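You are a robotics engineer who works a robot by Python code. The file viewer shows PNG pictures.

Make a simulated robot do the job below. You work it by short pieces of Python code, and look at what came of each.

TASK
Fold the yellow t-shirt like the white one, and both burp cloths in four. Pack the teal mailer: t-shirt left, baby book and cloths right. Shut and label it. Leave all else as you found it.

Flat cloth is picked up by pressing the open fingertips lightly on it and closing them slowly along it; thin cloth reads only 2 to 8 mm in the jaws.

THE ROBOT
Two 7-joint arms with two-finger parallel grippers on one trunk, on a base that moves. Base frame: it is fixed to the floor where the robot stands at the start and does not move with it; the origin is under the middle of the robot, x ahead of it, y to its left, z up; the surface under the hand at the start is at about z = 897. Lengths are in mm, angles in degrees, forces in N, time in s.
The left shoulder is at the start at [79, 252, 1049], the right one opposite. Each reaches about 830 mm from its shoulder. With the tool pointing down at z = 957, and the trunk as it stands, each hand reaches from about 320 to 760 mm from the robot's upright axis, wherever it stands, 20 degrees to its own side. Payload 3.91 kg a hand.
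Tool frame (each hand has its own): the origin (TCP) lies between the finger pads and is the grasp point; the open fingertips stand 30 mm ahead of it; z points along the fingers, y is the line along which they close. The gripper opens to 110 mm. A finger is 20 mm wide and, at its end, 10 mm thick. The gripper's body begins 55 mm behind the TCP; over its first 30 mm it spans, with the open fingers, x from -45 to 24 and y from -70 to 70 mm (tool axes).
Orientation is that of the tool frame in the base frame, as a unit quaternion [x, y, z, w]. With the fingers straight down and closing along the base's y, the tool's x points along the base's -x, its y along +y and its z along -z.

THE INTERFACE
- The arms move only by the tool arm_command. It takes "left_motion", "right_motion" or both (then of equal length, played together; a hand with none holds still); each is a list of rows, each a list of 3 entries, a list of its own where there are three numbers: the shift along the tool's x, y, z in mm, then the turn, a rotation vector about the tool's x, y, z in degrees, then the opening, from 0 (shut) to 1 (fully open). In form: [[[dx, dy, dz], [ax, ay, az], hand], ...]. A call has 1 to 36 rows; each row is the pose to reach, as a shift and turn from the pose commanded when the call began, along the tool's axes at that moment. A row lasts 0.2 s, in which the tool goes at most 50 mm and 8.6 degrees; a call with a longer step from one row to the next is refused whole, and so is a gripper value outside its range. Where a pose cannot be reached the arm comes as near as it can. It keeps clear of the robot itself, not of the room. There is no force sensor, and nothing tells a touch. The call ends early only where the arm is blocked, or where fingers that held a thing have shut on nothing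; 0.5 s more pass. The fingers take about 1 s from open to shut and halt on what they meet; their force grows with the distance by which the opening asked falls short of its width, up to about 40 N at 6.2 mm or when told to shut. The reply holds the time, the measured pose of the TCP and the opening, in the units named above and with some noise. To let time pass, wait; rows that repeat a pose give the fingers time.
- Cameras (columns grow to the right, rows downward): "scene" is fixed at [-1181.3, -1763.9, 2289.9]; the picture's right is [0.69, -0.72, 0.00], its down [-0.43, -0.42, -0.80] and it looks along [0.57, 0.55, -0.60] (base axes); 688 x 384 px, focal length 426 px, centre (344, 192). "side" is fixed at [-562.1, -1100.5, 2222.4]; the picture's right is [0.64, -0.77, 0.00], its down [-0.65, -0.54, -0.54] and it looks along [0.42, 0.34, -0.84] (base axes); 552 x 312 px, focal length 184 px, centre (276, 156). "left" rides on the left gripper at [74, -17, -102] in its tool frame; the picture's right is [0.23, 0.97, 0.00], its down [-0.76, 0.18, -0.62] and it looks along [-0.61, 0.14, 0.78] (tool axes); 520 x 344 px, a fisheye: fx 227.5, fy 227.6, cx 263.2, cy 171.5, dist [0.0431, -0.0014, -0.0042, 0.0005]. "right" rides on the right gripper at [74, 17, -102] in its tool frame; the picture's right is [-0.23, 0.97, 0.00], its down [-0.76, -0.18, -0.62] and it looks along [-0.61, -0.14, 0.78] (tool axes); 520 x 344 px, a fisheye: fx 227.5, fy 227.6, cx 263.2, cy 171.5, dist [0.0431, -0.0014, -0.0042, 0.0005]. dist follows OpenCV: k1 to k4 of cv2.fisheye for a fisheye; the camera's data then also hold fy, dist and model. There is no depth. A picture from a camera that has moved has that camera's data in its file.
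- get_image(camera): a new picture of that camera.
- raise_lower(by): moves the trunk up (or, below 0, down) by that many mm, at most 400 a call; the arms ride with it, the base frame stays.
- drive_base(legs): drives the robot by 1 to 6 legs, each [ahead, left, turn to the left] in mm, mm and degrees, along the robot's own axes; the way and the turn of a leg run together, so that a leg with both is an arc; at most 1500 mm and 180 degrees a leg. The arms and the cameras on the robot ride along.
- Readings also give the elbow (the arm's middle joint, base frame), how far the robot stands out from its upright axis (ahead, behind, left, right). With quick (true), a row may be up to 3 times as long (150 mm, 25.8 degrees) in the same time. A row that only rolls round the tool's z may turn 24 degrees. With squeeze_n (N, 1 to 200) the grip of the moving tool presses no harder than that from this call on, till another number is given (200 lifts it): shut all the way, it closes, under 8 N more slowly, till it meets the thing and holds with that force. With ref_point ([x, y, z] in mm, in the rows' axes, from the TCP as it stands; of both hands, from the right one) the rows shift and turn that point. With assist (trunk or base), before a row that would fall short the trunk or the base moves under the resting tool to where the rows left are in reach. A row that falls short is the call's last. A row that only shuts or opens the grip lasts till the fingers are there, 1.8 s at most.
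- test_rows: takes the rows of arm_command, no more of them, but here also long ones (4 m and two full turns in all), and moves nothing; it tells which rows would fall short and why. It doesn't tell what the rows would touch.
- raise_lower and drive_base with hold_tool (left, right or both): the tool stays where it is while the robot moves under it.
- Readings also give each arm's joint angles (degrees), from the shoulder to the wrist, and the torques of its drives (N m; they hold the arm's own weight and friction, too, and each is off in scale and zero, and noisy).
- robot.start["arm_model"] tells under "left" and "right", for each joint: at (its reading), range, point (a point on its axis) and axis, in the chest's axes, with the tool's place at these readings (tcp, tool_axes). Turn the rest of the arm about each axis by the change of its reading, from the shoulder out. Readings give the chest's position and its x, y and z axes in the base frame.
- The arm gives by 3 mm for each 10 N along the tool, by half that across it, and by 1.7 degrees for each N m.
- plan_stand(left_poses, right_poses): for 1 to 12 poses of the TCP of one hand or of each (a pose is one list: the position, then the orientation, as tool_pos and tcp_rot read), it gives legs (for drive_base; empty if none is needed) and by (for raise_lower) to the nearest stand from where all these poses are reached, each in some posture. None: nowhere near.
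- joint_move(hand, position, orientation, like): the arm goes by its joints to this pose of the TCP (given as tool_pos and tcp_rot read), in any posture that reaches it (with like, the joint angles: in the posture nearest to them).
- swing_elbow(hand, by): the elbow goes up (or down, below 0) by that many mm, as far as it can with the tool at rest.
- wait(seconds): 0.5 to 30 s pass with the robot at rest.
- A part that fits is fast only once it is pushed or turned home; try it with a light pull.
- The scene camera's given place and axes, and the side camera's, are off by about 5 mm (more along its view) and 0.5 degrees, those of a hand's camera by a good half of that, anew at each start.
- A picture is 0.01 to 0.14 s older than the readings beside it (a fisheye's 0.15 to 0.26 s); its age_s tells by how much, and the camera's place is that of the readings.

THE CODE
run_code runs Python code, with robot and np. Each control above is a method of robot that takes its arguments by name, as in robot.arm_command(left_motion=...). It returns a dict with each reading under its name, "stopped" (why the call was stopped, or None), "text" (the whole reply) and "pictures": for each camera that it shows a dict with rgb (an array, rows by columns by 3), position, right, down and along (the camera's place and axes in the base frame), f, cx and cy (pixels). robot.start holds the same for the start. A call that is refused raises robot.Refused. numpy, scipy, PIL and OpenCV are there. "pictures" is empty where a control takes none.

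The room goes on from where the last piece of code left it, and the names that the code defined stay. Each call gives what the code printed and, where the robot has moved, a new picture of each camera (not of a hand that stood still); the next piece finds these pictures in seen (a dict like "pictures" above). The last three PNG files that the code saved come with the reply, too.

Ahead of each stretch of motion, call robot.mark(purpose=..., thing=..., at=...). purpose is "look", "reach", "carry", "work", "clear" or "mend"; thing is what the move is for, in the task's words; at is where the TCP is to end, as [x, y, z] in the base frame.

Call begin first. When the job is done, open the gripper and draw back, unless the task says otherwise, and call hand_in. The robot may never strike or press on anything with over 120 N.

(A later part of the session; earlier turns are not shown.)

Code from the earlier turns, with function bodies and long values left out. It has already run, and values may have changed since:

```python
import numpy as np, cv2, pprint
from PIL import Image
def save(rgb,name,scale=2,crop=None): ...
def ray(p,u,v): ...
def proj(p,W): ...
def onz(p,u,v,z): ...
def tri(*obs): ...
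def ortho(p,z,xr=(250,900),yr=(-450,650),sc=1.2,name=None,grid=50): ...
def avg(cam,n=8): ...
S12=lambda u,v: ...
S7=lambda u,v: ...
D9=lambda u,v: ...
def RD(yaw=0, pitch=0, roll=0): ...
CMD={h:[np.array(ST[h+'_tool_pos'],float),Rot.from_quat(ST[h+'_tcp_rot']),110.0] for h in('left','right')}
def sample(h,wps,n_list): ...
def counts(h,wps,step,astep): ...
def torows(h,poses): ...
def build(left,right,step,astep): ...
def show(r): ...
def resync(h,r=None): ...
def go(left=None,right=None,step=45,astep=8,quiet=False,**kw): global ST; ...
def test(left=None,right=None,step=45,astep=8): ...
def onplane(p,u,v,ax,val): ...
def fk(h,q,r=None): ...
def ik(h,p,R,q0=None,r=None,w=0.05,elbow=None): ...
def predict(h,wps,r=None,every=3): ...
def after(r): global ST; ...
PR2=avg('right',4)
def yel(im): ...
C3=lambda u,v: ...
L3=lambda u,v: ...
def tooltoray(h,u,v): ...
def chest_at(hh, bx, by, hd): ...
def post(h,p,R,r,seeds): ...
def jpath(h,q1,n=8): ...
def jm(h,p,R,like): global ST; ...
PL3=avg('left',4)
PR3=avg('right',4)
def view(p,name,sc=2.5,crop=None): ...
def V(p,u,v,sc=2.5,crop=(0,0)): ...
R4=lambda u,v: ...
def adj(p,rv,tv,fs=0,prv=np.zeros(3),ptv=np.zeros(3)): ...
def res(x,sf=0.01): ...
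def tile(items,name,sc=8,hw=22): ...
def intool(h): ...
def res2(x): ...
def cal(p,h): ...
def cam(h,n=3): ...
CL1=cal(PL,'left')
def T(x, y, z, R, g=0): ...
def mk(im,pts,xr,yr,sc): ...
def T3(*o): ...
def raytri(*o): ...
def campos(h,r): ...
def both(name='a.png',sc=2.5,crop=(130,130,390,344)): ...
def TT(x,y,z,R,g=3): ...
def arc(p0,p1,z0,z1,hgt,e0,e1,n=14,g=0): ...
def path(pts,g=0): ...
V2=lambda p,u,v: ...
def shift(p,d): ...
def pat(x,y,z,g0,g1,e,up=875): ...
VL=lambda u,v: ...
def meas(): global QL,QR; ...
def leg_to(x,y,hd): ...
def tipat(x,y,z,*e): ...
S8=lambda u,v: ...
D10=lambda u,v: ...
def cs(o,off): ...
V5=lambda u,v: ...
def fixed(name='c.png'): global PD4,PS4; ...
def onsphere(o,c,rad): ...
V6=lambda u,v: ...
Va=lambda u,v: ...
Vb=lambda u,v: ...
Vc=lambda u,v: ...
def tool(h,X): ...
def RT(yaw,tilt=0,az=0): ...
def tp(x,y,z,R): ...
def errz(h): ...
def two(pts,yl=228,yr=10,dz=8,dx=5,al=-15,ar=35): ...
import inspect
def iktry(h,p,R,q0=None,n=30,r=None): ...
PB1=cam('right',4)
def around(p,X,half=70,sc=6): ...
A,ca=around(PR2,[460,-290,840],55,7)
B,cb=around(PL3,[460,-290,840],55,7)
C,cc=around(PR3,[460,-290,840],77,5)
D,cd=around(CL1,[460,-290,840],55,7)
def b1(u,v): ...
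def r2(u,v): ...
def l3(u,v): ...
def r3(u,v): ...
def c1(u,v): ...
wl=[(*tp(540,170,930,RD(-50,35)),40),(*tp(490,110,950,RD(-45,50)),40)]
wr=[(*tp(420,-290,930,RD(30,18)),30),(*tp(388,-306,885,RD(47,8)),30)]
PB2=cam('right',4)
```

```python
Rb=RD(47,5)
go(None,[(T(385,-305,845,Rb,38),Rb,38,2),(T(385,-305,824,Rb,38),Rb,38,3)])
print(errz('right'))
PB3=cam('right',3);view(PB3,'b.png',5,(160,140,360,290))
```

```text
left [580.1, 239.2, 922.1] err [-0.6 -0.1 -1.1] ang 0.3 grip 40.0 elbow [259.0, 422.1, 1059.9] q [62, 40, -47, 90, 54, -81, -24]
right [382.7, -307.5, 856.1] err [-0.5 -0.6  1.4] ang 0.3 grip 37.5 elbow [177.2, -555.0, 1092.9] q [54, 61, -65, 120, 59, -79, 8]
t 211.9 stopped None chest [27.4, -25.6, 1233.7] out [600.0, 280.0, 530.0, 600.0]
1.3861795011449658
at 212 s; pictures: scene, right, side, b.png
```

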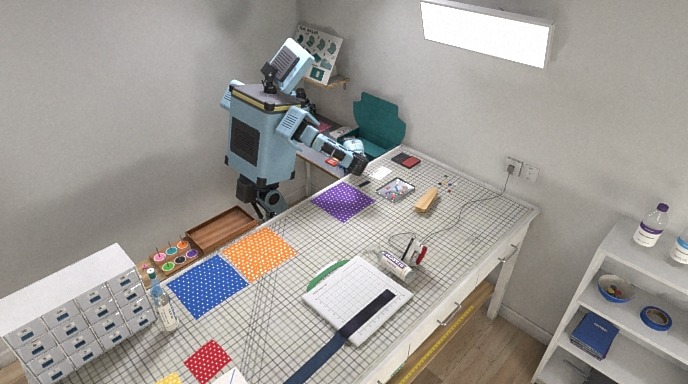

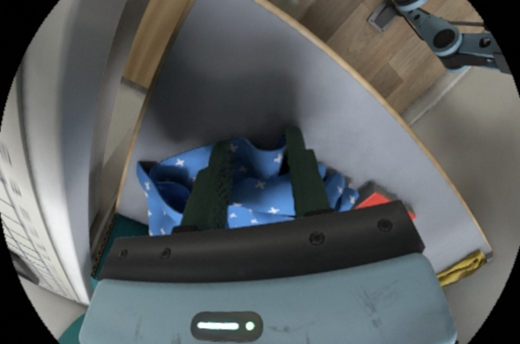

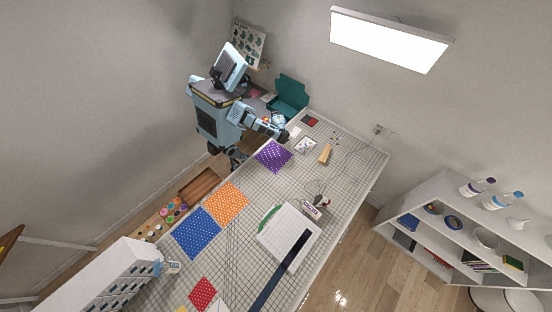

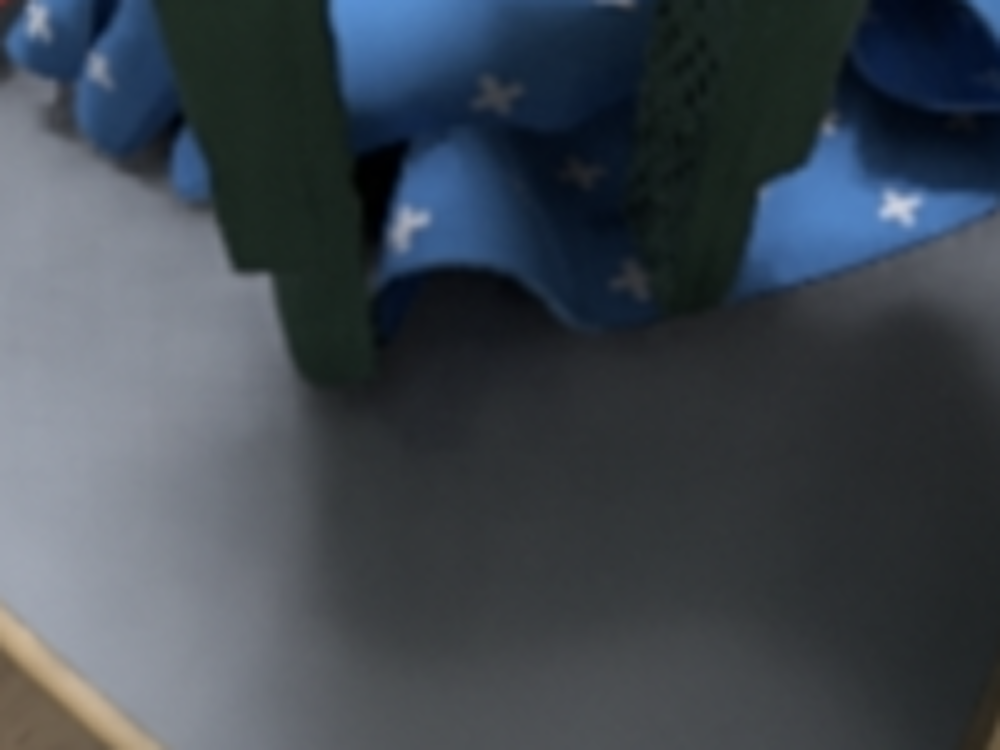

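```python
p=CMD['right'][0].copy()
go(None,[(p,Rb,0,7),(p,Rb,0,1)])
PB3=cam('right',2);view(PB3,'b.png',5,(160,140,360,290))
wr=[(*tp(392,-305,880,RD(47,10)),0),(*tp(420,-290,990,RT(50,28,35)),0),(*tp(470,-220,1110,RT(58,50,38)),0),(*tp(510,-120,1175,RT(65,62,42)),0),(*tp(520,-20,1180,RT(72,65,48)),0)]
predict('right',wr,every=2)
```

```text
left [580.3, 238.9, 922.2] err [-0.4 -0.4 -1. ] ang 0.3 grip 40.0 elbow [259.0, 422.1, 1059.9] q [62, 40, -47, 90, 54, -81, -24]
right [382.6, -307.1, 856.0] err [-0.6 -0.2  1.3] ang 0.2 grip 2.7 elbow [177.0, -554.1, 1092.0] q [55, 60, -65, 120, 59, -79, 9]
t 214.7 stopped None chest [27.8, -25.8, 1233.5] out [600.0, 280.0, 530.0, 600.0]
0 [ 386. -308.  882.] err 0.0 0.0 [56, 63, -63, 122, 62, -79, 8] elbow [ 173. -562. 1105.] wrist [ 369. -326. 1070.]
2 [ 395. -305.  945.] err 0.0 0.0 [59, 68, -58, 129, 66, -76, 9] elbow [ 160. -578. 1134.] wrist [ 355. -338. 1128.]
4 [ 408. -298. 1016.] err 0.0 0.0 [62, 74, -52, 135, 69, -69, 9] elbow [ 144. -591. 1163.] wrist [ 335. -349. 1184.]
6 [ 430. -266. 1073.] err 0.0 0.0 [66, 71, -48, 137, 68, -66, 9] elbow [ 160. -585. 1162.] wrist [ 334. -337. 1221.]
8 [ 452. -234. 1129.] err 0.0 0.0 [69, 67, -45, 136, 67, -63, 8] elbow [ 184. -575. 1158.] wrist [ 337. -324. 1251.]
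10 [ 478. -170. 1169.] err 0.0 0.0 [75, 54, -47, 133, 60, -65, 10] elbow [ 245. -532. 1140.] wrist [ 355. -275. 1270.]
12 [ 494. -105. 1190.] err 0.0 0.0 [79, 42, -50, 128, 53, -65, 11] elbow [ 292. -483. 1131.] wrist [ 372. -223. 1277.]
14 [ 502.  -40. 1193.] err 0.0 0.0 [81, 32, -54, 123, 48, -64, 10] elbow [ 325. -432. 1125.] wrist [ 387. -168. 1273.]
at 215 s; pictures: scene, right, side, b.png
```

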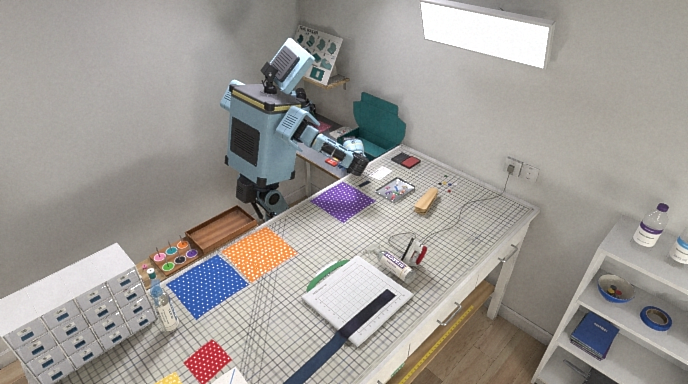

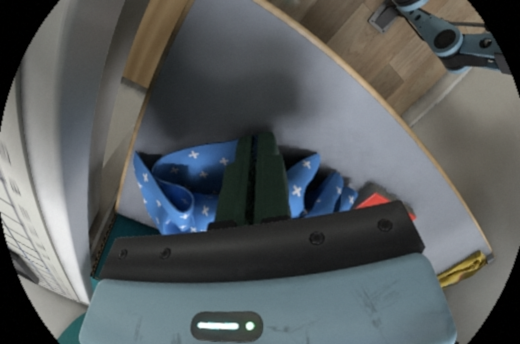

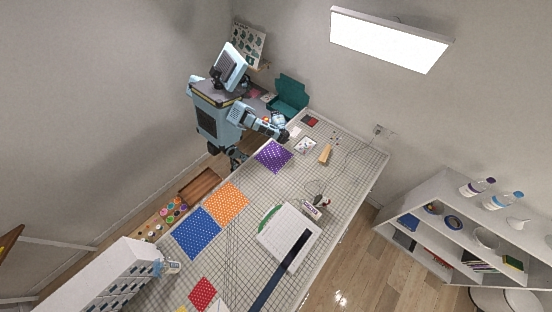

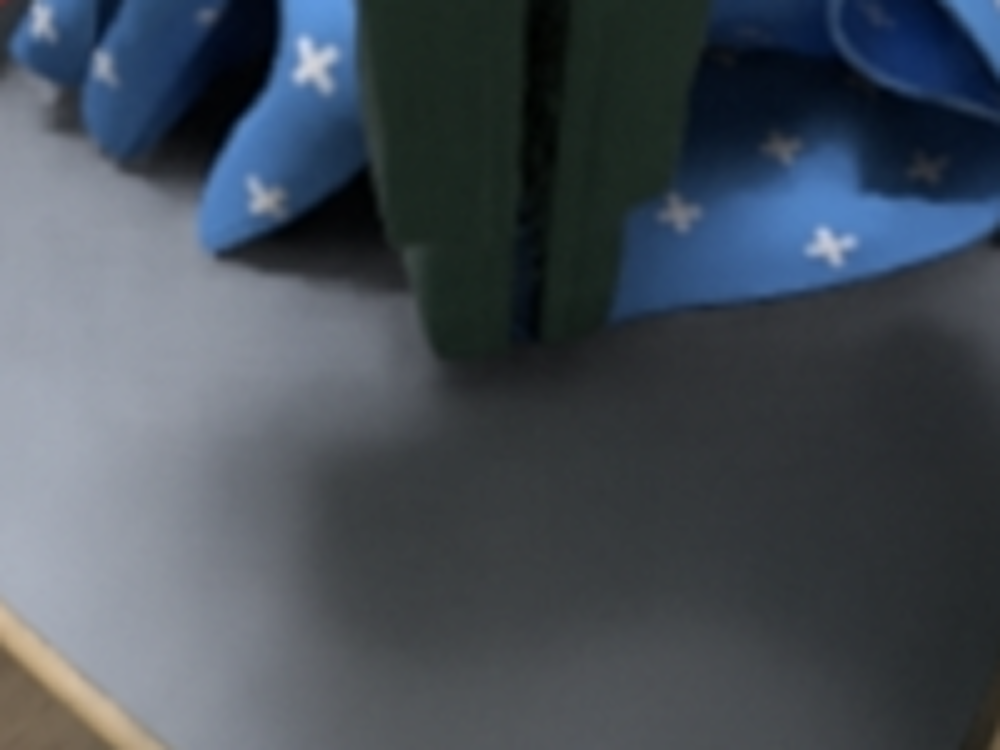

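```python
wr=[(*tp(392,-305,880,RD(47,10)),0,2),(*tp(425,-290,1000,RT(50,28,35)),0,4),(*tp(470,-260,1150,RT(56,52,35)),0,5),(*tp(490,-200,1200,RT(62,62,38)),0,3),(*tp(500,-100,1200,RT(68,65,44)),0,4),(*tp(510,-20,1195,RT(72,66,48)),0,5)]
wl=[(*tp(590,235,895,RT(-60,20,-25)),40,6),(*tp(545,190,935,RD(-55,35)),40,7),(*tp(480,135,965,RD(-58,58)),40,10)]
predict('left',wl,every=4);predict('right',wr,every=4);test(wl,wr)
```

```text
0 [581. 239. 923.] err 0.0 0.0 [62, 40, -47, 91, 54, -81, -25] elbow [ 259.  423. 1060.] wrist [ 522.  267. 1102.]
4 [581. 239. 923.] err 0.0 0.0 [62, 40, -47, 91, 54, -81, -25] elbow [ 259.  423. 1060.] wrist [ 522.  267. 1102.]
8 [561. 224. 939.] err 0.0 0.0 [58, 42, -42, 96, 61, -78, -22] elbow [ 241.  436. 1055.] wrist [ 501.  279. 1110.]
12 [535. 204. 960.] err 0.0 0.0 [52, 45, -36, 103, 69, -73, -19] elbow [ 216.  450. 1046.] wrist [ 473.  293. 1115.]
16 [508. 185. 968.] err 0.0 0.0 [44, 48, -32, 111, 71, -64, -19] elbow [ 184.  462. 1036.] wrist [ 434.  295. 1104.]
20 [480. 166. 977.] err 0.0 0.0 [36, 50, -28, 118, 73, -54, -20] elbow [ 153.  470. 1026.] wrist [ 398.  295. 1090.]
22 [467. 157. 981.] err 0.0 0.0 [32, 50, -27, 120, 73, -49, -22] elbow [ 137.  473. 1022.] wrist [ 381.  293. 1082.]
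0 [ 386. -308.  882.] err 0.0 0.0 [56, 63, -63, 122, 62, -79, 8] elbow [ 173. -562. 1105.] wrist [ 369. -326. 1070.]
4 [ 407. -301.  997.] err 0.0 0.0 [62, 71, -54, 133, 69, -73, 8] elbow [ 153. -586. 1153.] wrist [ 346. -345. 1172.]
8 [ 436. -283. 1112.] err 0.0 0.0 [68, 75, -44, 136, 73, -64, 6] elbow [ 146. -593. 1181.] wrist [ 330. -356. 1252.]
12 [ 463. -235. 1199.] err 0.0 0.0 [75, 67, -40, 135, 70, -61, 7] elbow [ 189. -576. 1173.] wrist [ 333. -333. 1298.]
16 [ 478. -143. 1213.] err 0.0 0.0 [79, 49, -46, 133, 58, -64, 11] elbow [ 267. -516. 1148.] wrist [ 352. -259. 1296.]
20 [ 487.  -72. 1209.] err 0.0 0.0 [82, 37, -52, 128, 51, -65, 12] elbow [ 312. -460. 1136.] wrist [ 368. -197. 1288.]
22 [ 492.  -40. 1207.] err 0.0 0.0 [82, 32, -54, 125, 49, -65, 12] elbow [ 327. -434. 1133.] wrist [ 376. -169. 1285.]
23 rows: every row is in reach
at 215 s; pictures: scene, side
```

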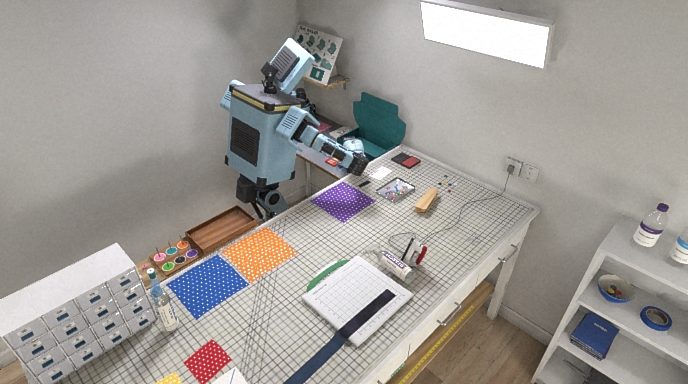

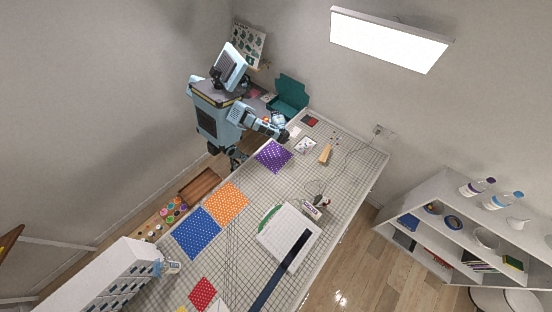

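```python
robot.mark(purpose='carry',thing='blue burp cloth',at=[492,-45,1207])
r=robot.swing_elbow(hand='left',by=-60);ST=r
wr[-1]=(*tp(505,-25,1195,RT(72,66,48)),0,5)
wl=[(*tp(575,215,915,RT(-58,26,-35)),40,6),(*tp(540,175,940,RD(-55,38)),40,7),(*tp(480,120,965,RD(-58,58)),40,10)]
go(wl,wr)
r=robot.wait(seconds=0.8);ST=r
PL=cam('left',1);PR=cam('right',1);view(PL,'a.png',2);view(PR,'b.png',2);fixed('c.png')
```

```text
left [466.2, 141.5, 980.5] err [-0.3 -0.1 -0.4] ang 0.2 grip 40.0 elbow [123.1, 346.1, 925.1] q [24, 22, -4, 121, 61, -77, -33]
right [487.3, -46.0, 1206.4] err [ 0.6 -0.6 -0.8] ang 0.3 grip 2.5 elbow [324.8, -440.0, 1134.1] q [83, 33, -54, 126, 49, -65, 13]
t 220.8 stopped None chest [29.1, -25.8, 1232.7] out [500.0, 280.0, 440.0, 490.0]
at 223 s; pictures: scene, right, left, side, a.png, b.png, c.png
```

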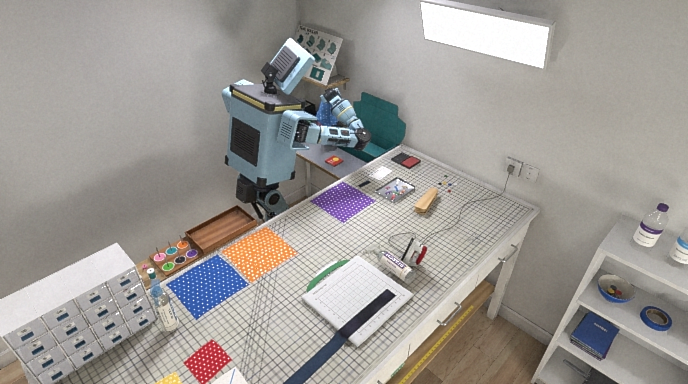

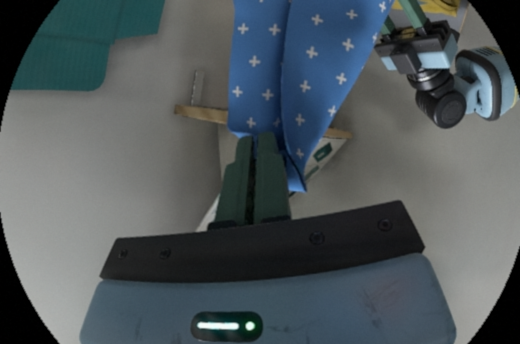

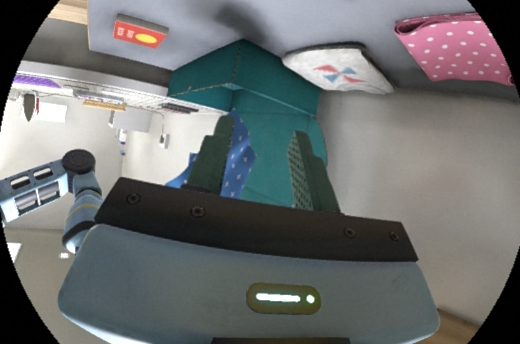

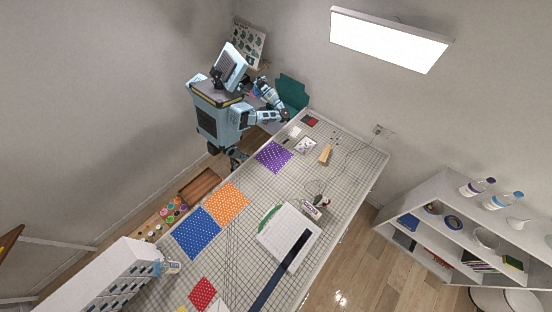

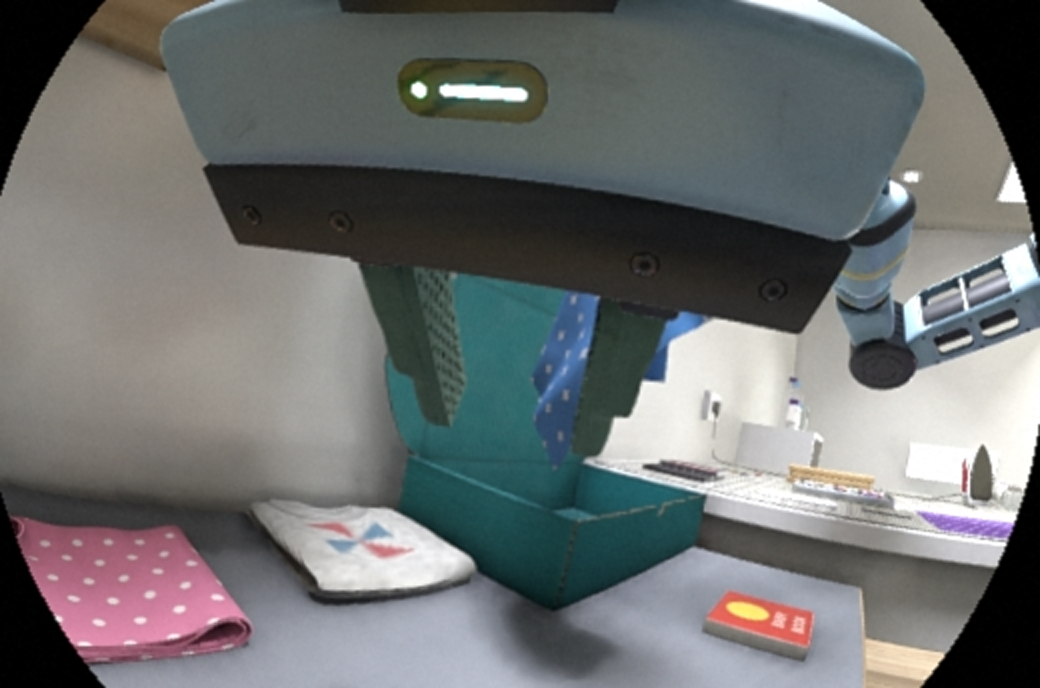

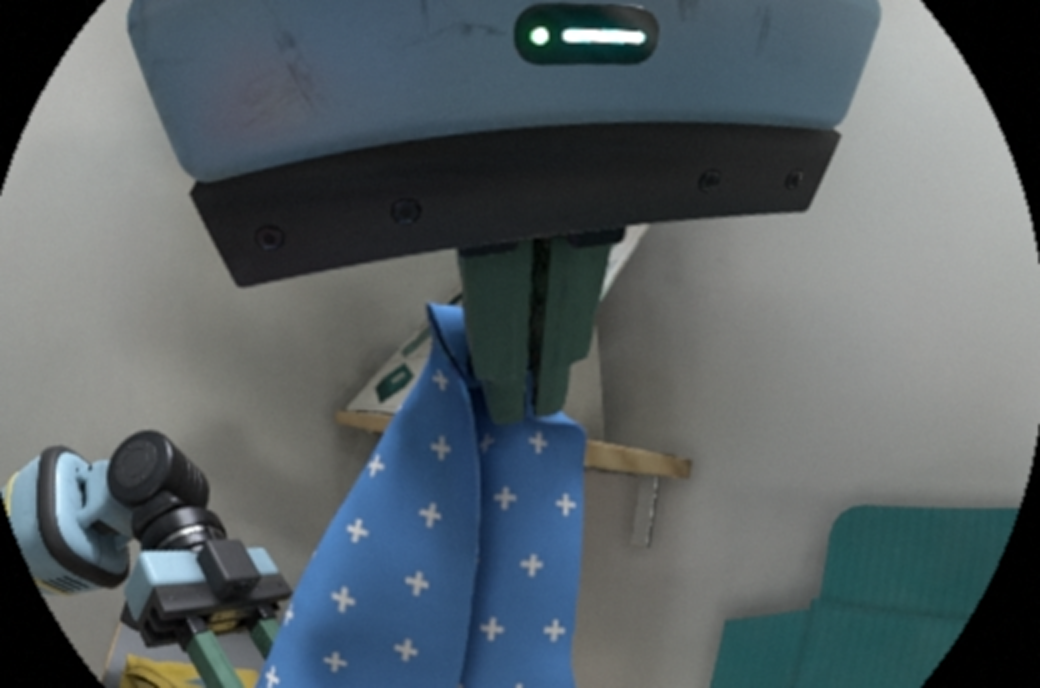

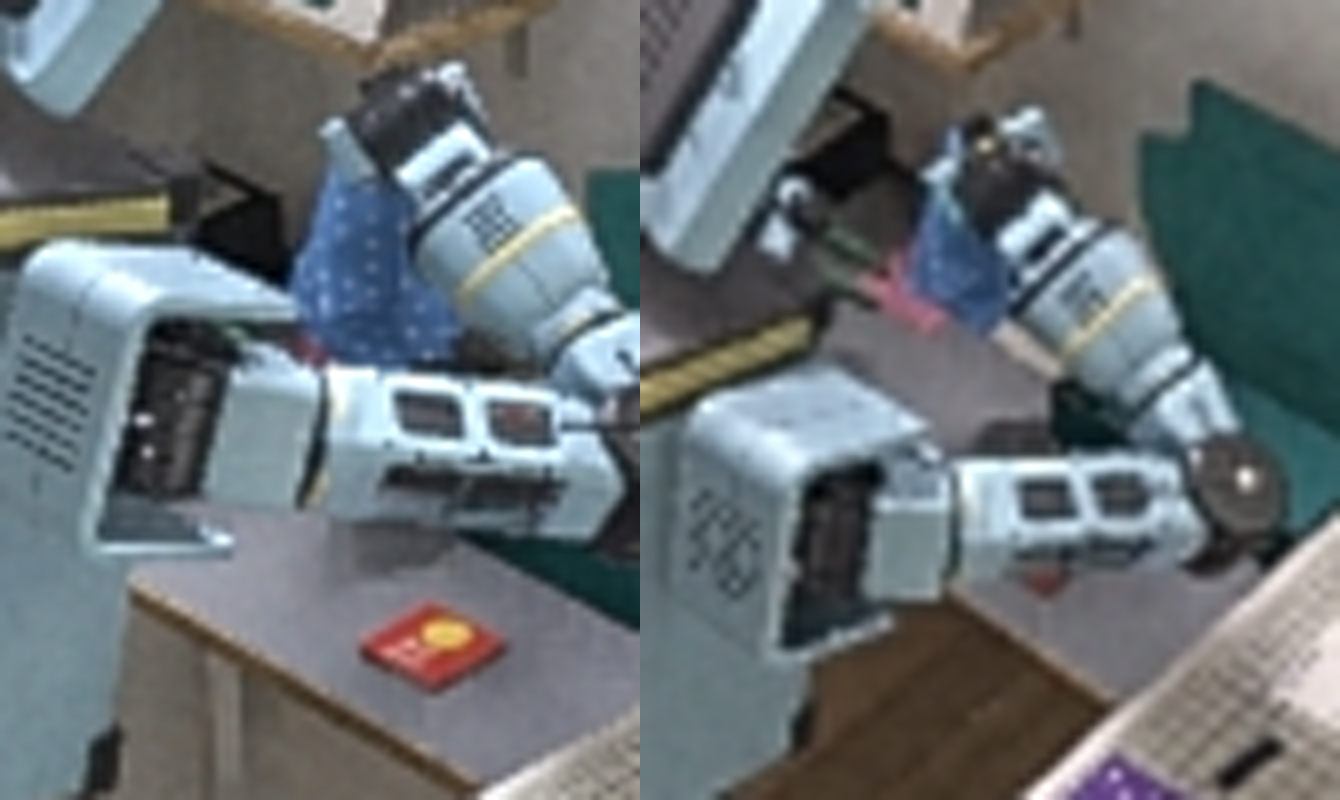

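```python
PH0=cam('left',1)
d=ray(*V(PH0,556,468,2));o=PH0['position']
for y in(20,0,-20,-40): print((o+d*(y-o[1])/d[1]).round())
go(None,[(*tp(510,-25,1115,RT(72,62,48)),0,5)])
PH1=cam('left',1);PR=cam('right',1);view(PH1,'a.png',5,(220,120,400,300));view(PR,'b.png',2);fixed('c.png')
```

```text
[521.  20. 933.]
[533.   0. 929.]
[546. -20. 926.]
[558. -40. 922.]
left [466.2, 141.4, 980.5] err [-0.3 -0.2 -0.4] ang 0.2 grip 40.0 elbow [123.8, 346.0, 925.2] q [24, 22, -4, 121, 61, -77, -33]
right [492.4, -45.2, 1127.5] err [ 0.1 -0.5 -1.6] ang 0.2 grip 2.5 elbow [306.9, -444.0, 1096.0] q [75, 34, -58, 125, 43, -61, 11]
t 224.8 stopped None chest [28.9, -26.0, 1232.7] out [500.0, 280.0, 440.0, 500.0]
at 225 s; pictures: scene, right, side, a.png, b.png, c.png
```

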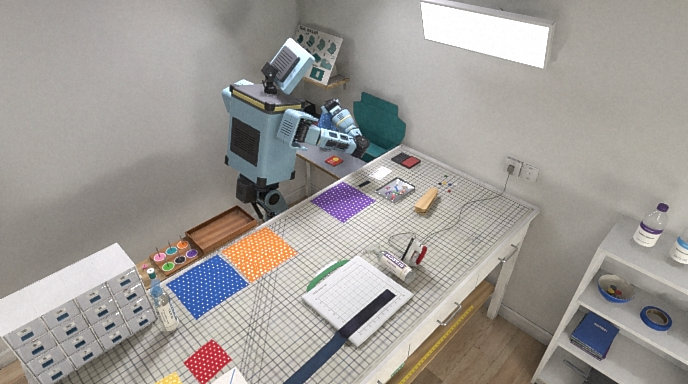

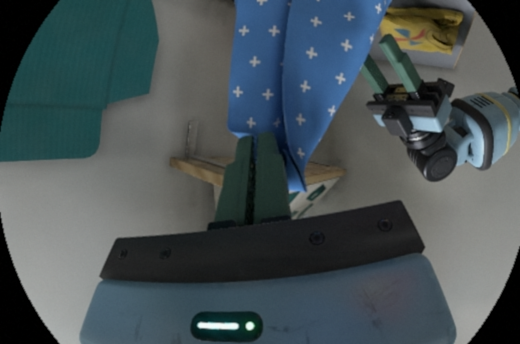

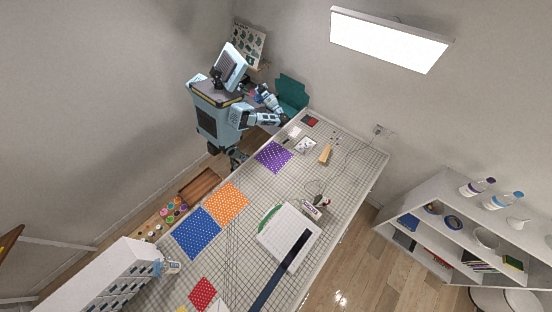

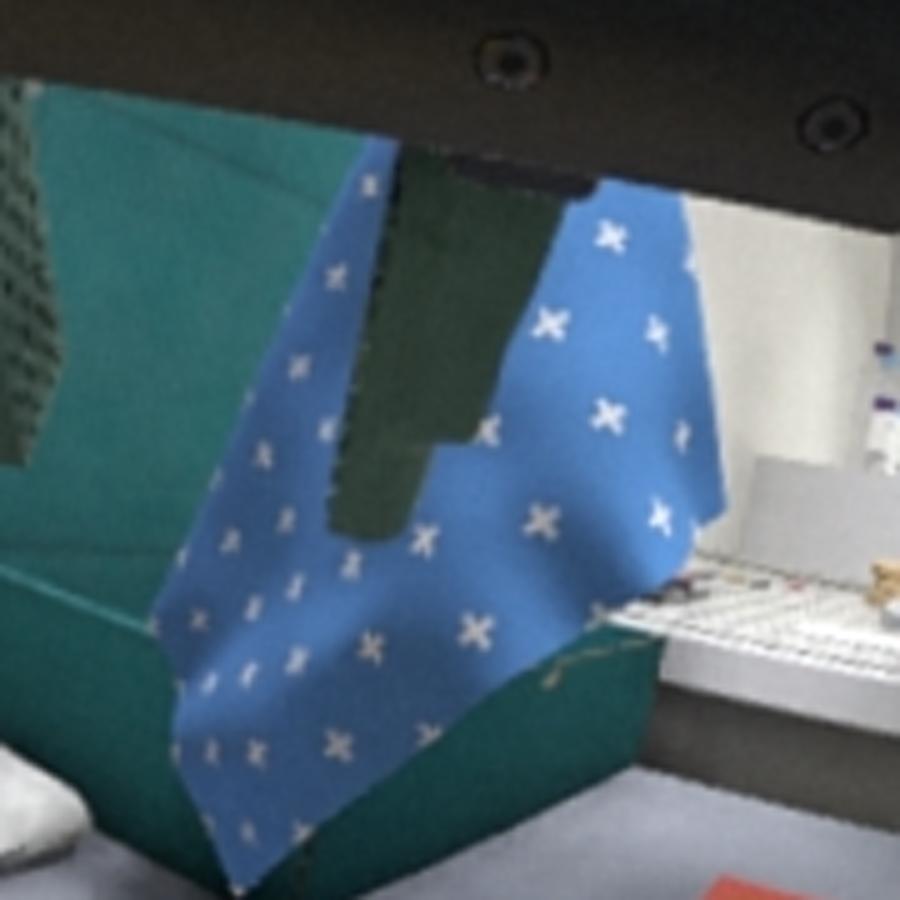

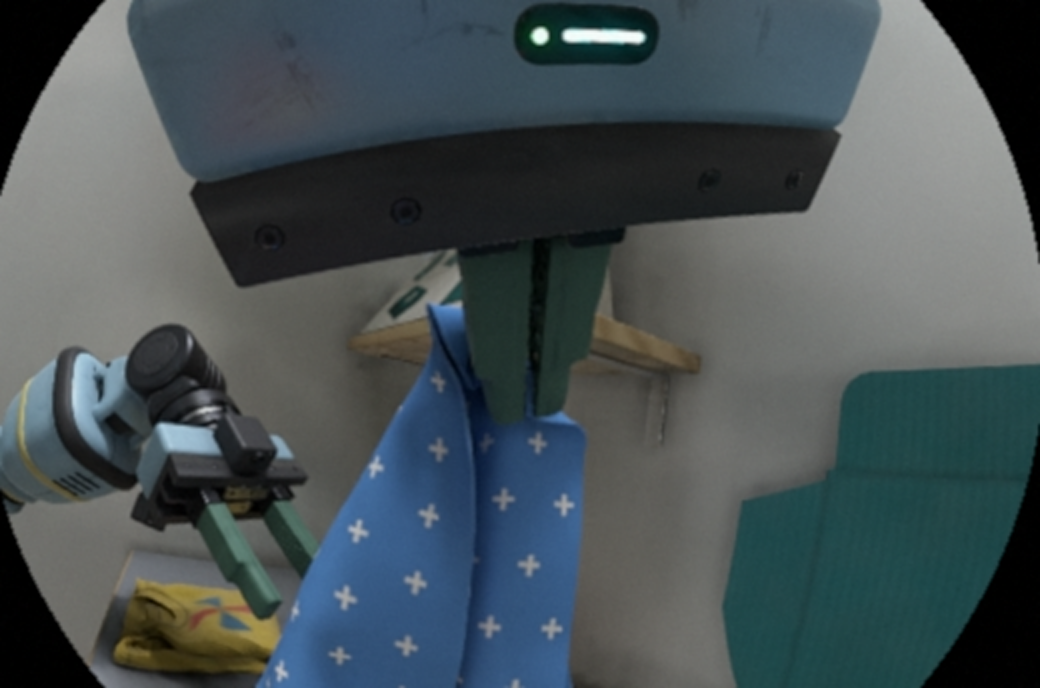

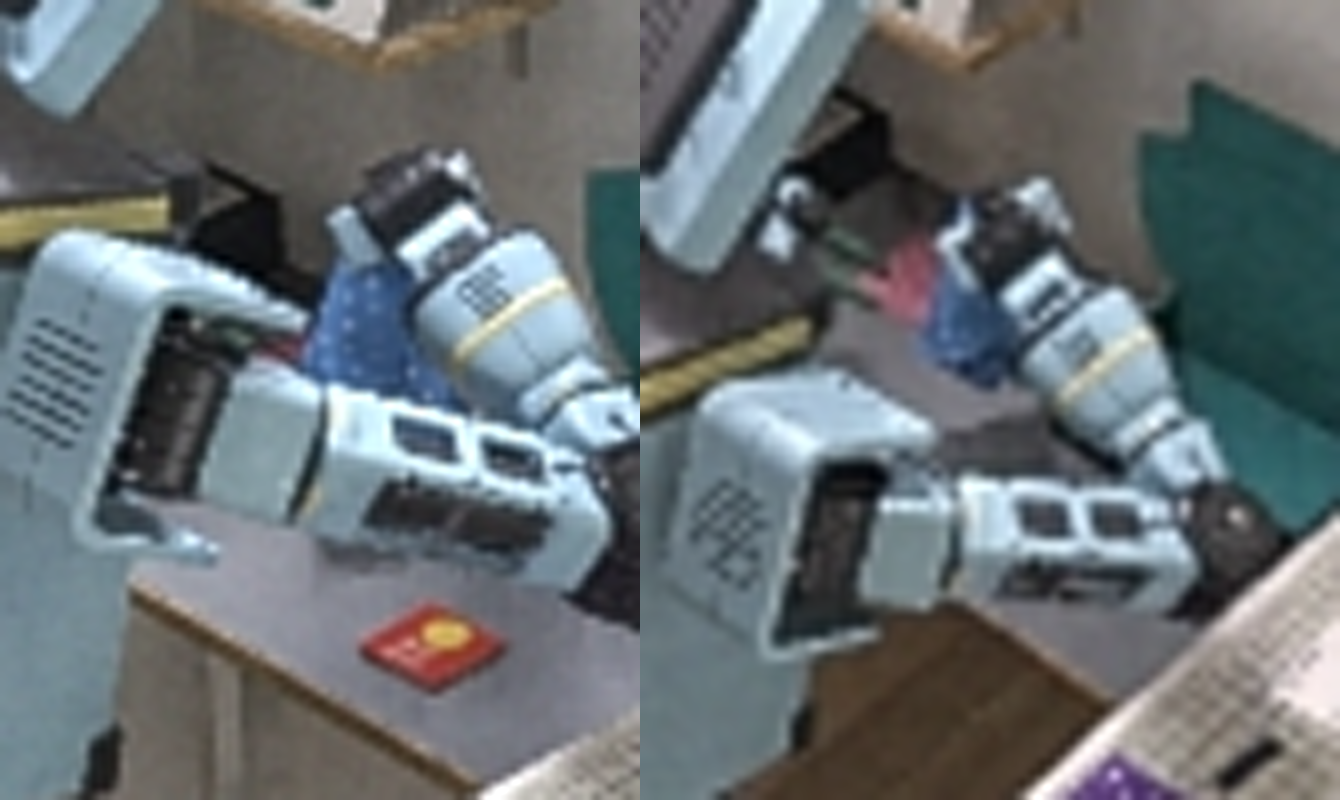

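```python
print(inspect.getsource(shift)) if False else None
PH2=cam('left',1)
def crop5(p,c=(220,60,400,300),sc=5): return cv2.resize(np.ascontiguousarray(p['rgb'][::-1,::-1][c[1]:c[3],c[0]:c[2]]),None,fx=sc,fy=sc,interpolation=cv2.INTER_CUBIC)
c=(240,130,380,305)
Image.fromarray(np.hstack([crop5(PH0,c),crop5(PH1,c),crop5(PH2,c)])).save('a.png')
```

```text
at 225 s; pictures: none, as the robot has not moved
```

```python
import os
Image.fromarray(np.hstack([crop5(PH0,c),crop5(PH1,c),crop5(PH2,c)])).resize((1680,700)).save('d.png');print(os.getcwd(),os.path.getsize('d.png'),os.path.getsize('a.png'))
```

```text
/workdir/runs/start0 837963 1155495
at 225 s; pictures: d.png
```

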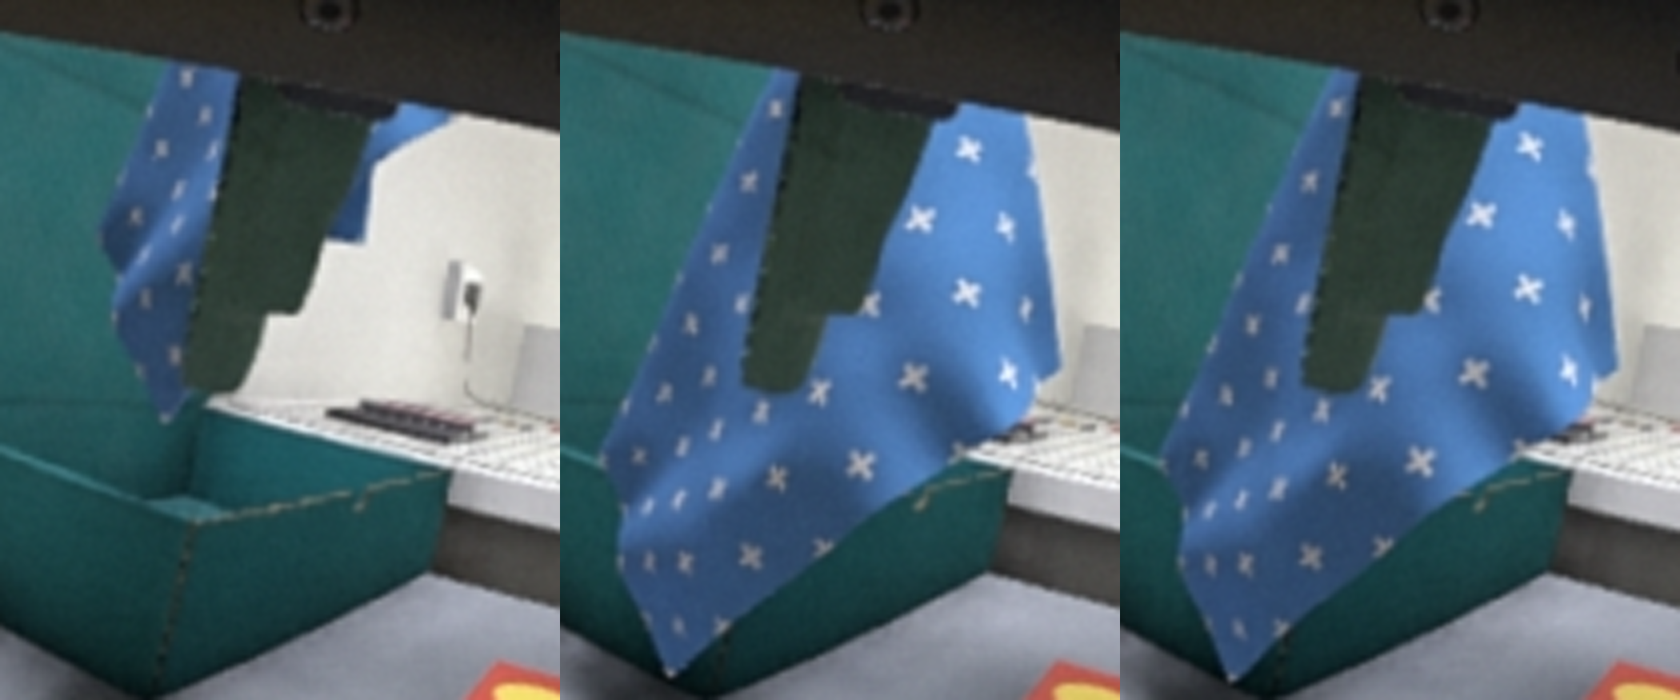

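```python
dd=np.array([5,0,-80.])
H0=dict(PH0);H0['position']=np.array(PH0['position'])+dd
def h0(u,v): return V(H0,u,v,4,(240,130))
def h1(u,v): return V(PH1,u-560,v,4,(240,130))
for n,a,b in[('C2',(98,238),(600,455)),('C1',(167,425),(670,678)),('x by C2',(135,216),(638,455)),('x2',(160,150),(665,393)),('x3',(186,77),(691,324)),('x4',(179,190),(683,447)),('x5',(177,226),(679,498)),('x6',(184,272),(686,563)),('x7',(145,298),(648,561)),('x8',(174,356),(679,627)),('notch',(123,275),(622,512))]:
    print(n,tri(h0(*a),h1(*b)))
d=ray(*h0(363,240));o=H0['position']
for y in(-20,-40,-60,-80,-100): print('C4?',(o+d*(y-o[1])/d[1]).round())
```

```text
C2 (array([580.8,  -8.7, 902.6]), [0.7, 0.7])
C1 (array([517.1,  22.2, 852.5]), [2.0, 2.0])
x by C2 (array([555.8,   5.1, 910.9]), [0.4, 0.4])
x2 (array([550.9,   4.5, 933.2]), [0.7, 0.7])
x3 (array([544.4,   7.1, 957.1]), [0.7, 0.7])
x4 (array([535.1,  12.8, 920. ]), [1.2, 1.2])
x5 (array([524.7,  25.9, 908.2]), [1.5, 1.5])
x6 (array([510.2,  39.7, 895.6]), [2.3, 2.3])
x7 (array([530.6,  26.1, 886.5]), [1.6, 1.6])
x8 (array([513.9,  30. , 872.8]), [2.5, 2.5])
notch (array([554.8,   7.8, 891.6]), [0.1, 0.1])
C4? [488. -20. 915.]
C4? [496. -40. 917.]
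C4? [503. -60. 919.]
C4? [511. -80. 920.]
C4? [ 518. -100.  922.]
at 225 s; pictures: none, as the robot has not moved
```

```python
show(ST)
for R in[RT(90,52,12),RT(75,55,0),RT(60,55,-10)]:
    w=[(*tp(520,-10,1125,R),0)]
    predict('right',w,every=10);test(None,w)
```

```text
left [466.2, 141.4, 980.5] err [-0.3 -0.2 -0.4] ang 0.2 grip 40.0 elbow [123.8, 346.0, 925.2] q [24, 22, -4, 121, 61, -77, -33]
right [492.4, -45.2, 1127.5] err [ 0.1 -0.5 -1.6] ang 0.2 grip 2.5 elbow [306.9, -444.0, 1096.0] q [75, 34, -58, 125, 43, -61, 11]
t 224.8 stopped None chest [28.9, -26.0, 1232.7] out [500.0, 280.0, 440.0, 500.0]
0 [ 493.  -40. 1131.] err 0.0 0.0 [79, 32, -61, 125, 42, -68, 9] elbow [ 322. -431. 1112.] wrist [ 375. -151. 1231.]
5 [ 497.  -15. 1143.] err 0.0 0.0 [97, 17, -76, 118, 36, -97, 0] elbow [ 373. -346. 1190.] wrist [ 350.  -46. 1260.]
6 rows: every row is in reach
0 [ 493.  -39. 1131.] err 0.0 0.0 [79, 31, -61, 125, 39, -71, 12] elbow [ 324. -426. 1110.] wrist [ 371. -146. 1231.]
5 [ 495.  -10. 1142.] err 0.0 0.0 [97, 10, -78, 115, 30, -108, 12] elbow [ 378. -309. 1185.] wrist [ 340.  -10. 1251.]
6 rows: every row is in reach
0 [ 493.  -39. 1131.] err 0.0 0.0 [78, 31, -61, 125, 39, -71, 14] elbow [ 323. -425. 1107.] wrist [ 370. -145. 1230.]
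6 [ 496.   -6. 1142.] err 0.0 0.0 [100, 6, -82, 109, 32, -114, 26] elbow [ 382. -281. 1204.] wrist [ 343.   21. 1251.]
7 rows: every row is in reach
at 225 s; pictures: scene, side
```

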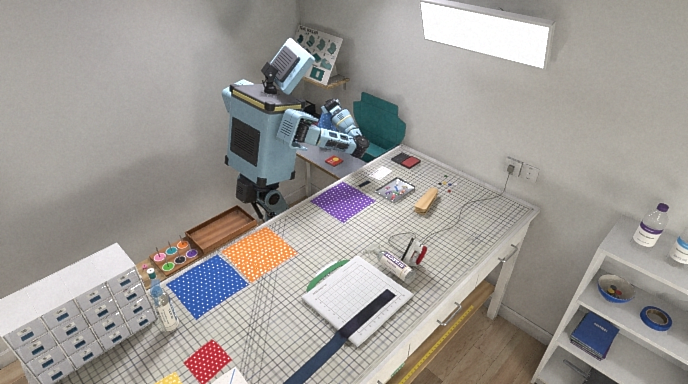

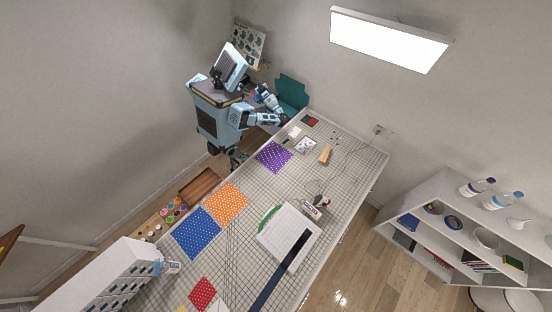

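```python
go(None,[(*tp(520,-15,1130,RT(88,52,14)),0,8)])
PH3=cam('left',1);PRh=cam('right',1);view(PH3,'e.png',5,(220,120,420,310));view(PRh,'f.png',2);fixed('g.png')
```

```text
left [466.2, 141.7, 980.4] err [-0.3  0.1 -0.5] ang 0.2 grip 40.0 elbow [122.9, 346.2, 925.9] q [23, 22, -4, 121, 61, -77, -33]
right [497.1, -21.0, 1147.3] err [ 0.  -0.3 -1.2] ang 0.3 grip 2.5 elbow [369.8, -355.1, 1188.0] q [96, 18, -75, 119, 37, -96, 2]
t 227.3 stopped None chest [28.2, -25.8, 1233.3] out [510.0, 280.0, 440.0, 400.0]
at 229 s; pictures: scene, right, side, e.png, f.png, g.png
```

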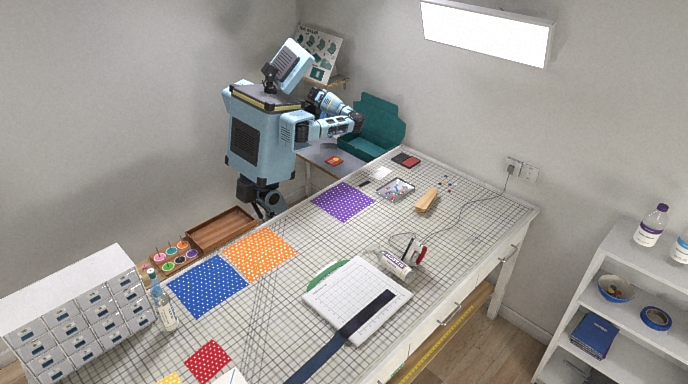

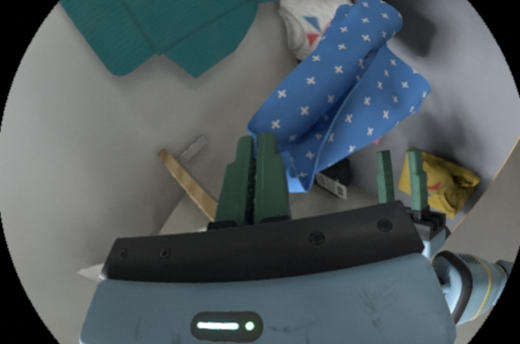

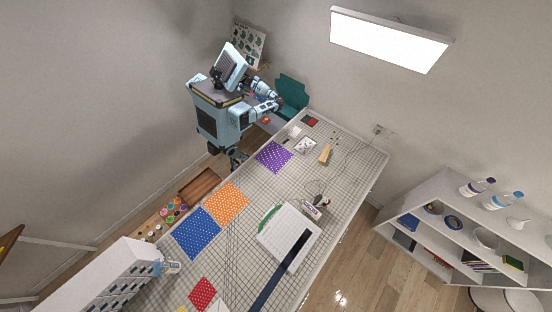

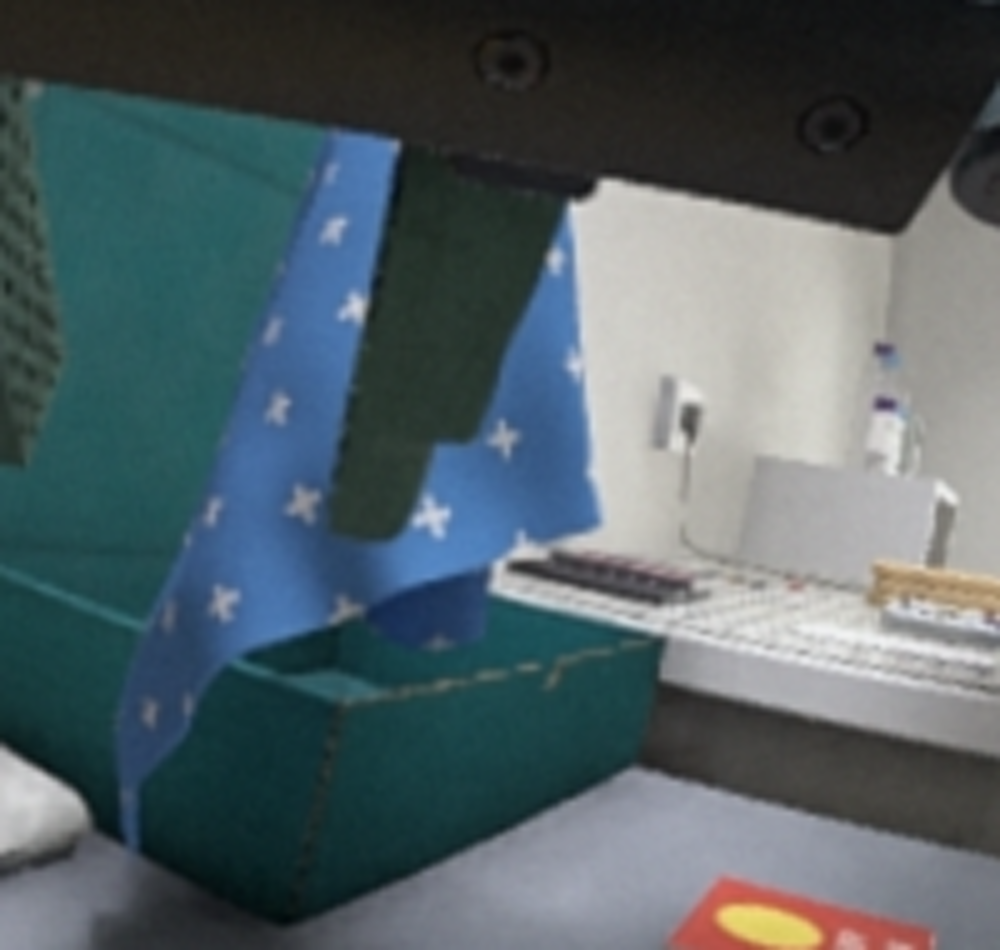

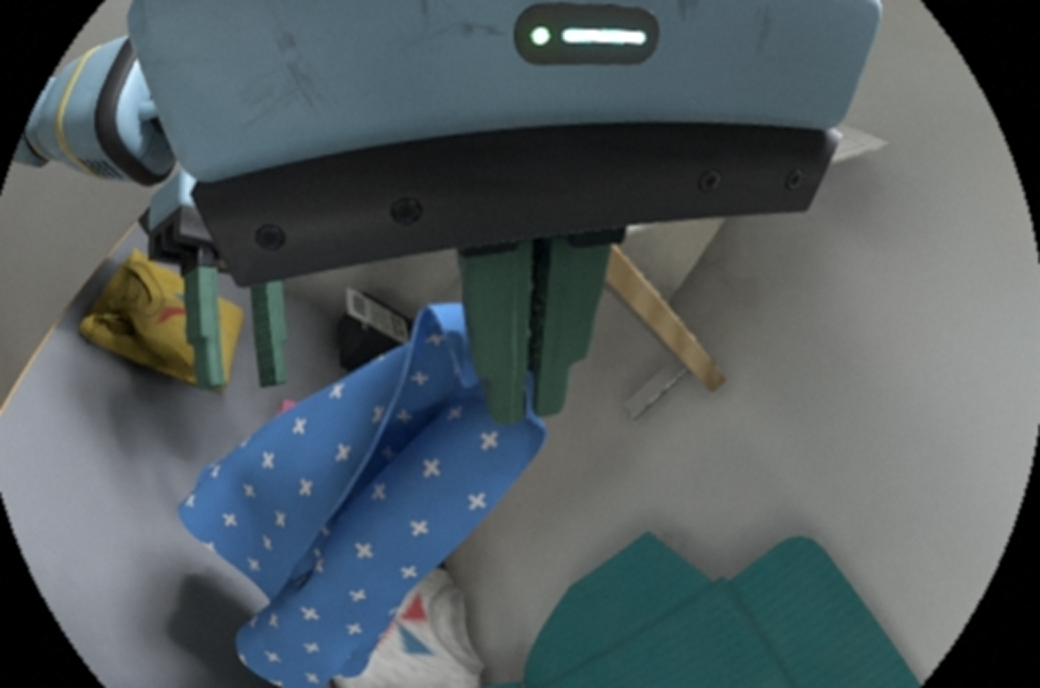

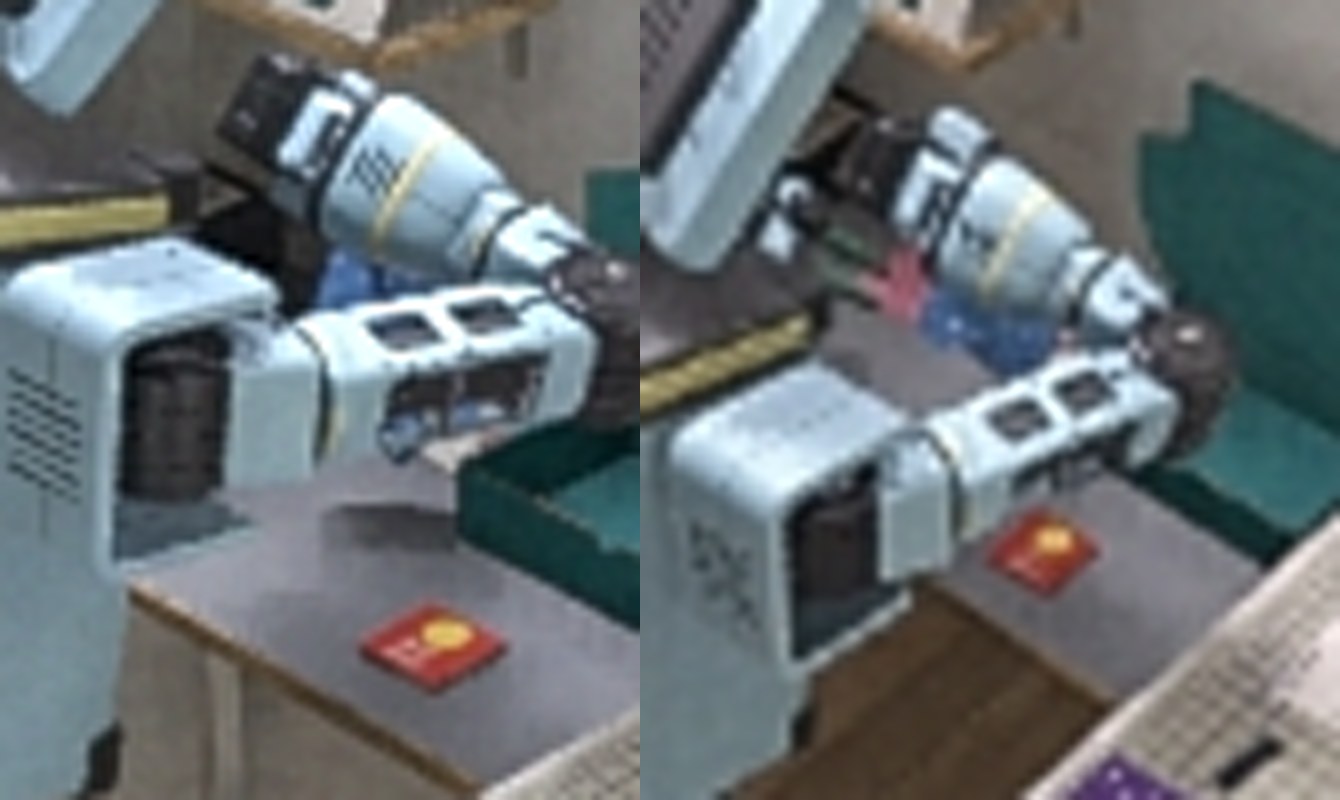

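```python
PH3=cam('left',3);PRh=cam('right',3)
def h3(u,v): return V(PH3,u,v,5,(220,120))
def rh(u,v): return V(PRh,u,v,6,(70,170))
def epi(a,pb,cropb,sc,rng=(120,420,20)):
    d=ray(*a);o=np.array(a[0]['position']);out=[]
    for t in np.arange(*rng):
        X=o+d*t;uv=proj(pb,X);out.append((X.round().astype(int).tolist(),int(((519-uv[0])-cropb[0]+.5)*sc),int(((343-uv[1])-cropb[1]+.5)*sc)))
    return out
im=cv2.resize(np.ascontiguousarray(PRh['rgb'][::-1,::-1][170:344,70:290]),None,fx=6,fy=6,interpolation=cv2.INTER_CUBIC)
for (u,v),col in[((600,525),(255,0,0)),((485,640),(255,255,0)),((133,850),(0,255,0)),((437,643),(255,0,255))]:
    for X,a,b in epi(h3(u,v),PRh,(70,170),6,(140,340,20)):
        cv2.circle(im,(a,b),3,col,-1);cv2.putText(im,str(X),(a+5,b),0,0.4,col,1)
Image.fromarray(im).save('h.png');view(PH3,'e.png',5,(220,120,420,310))
```

```text
at 229 s; pictures: h.png, e.png
```

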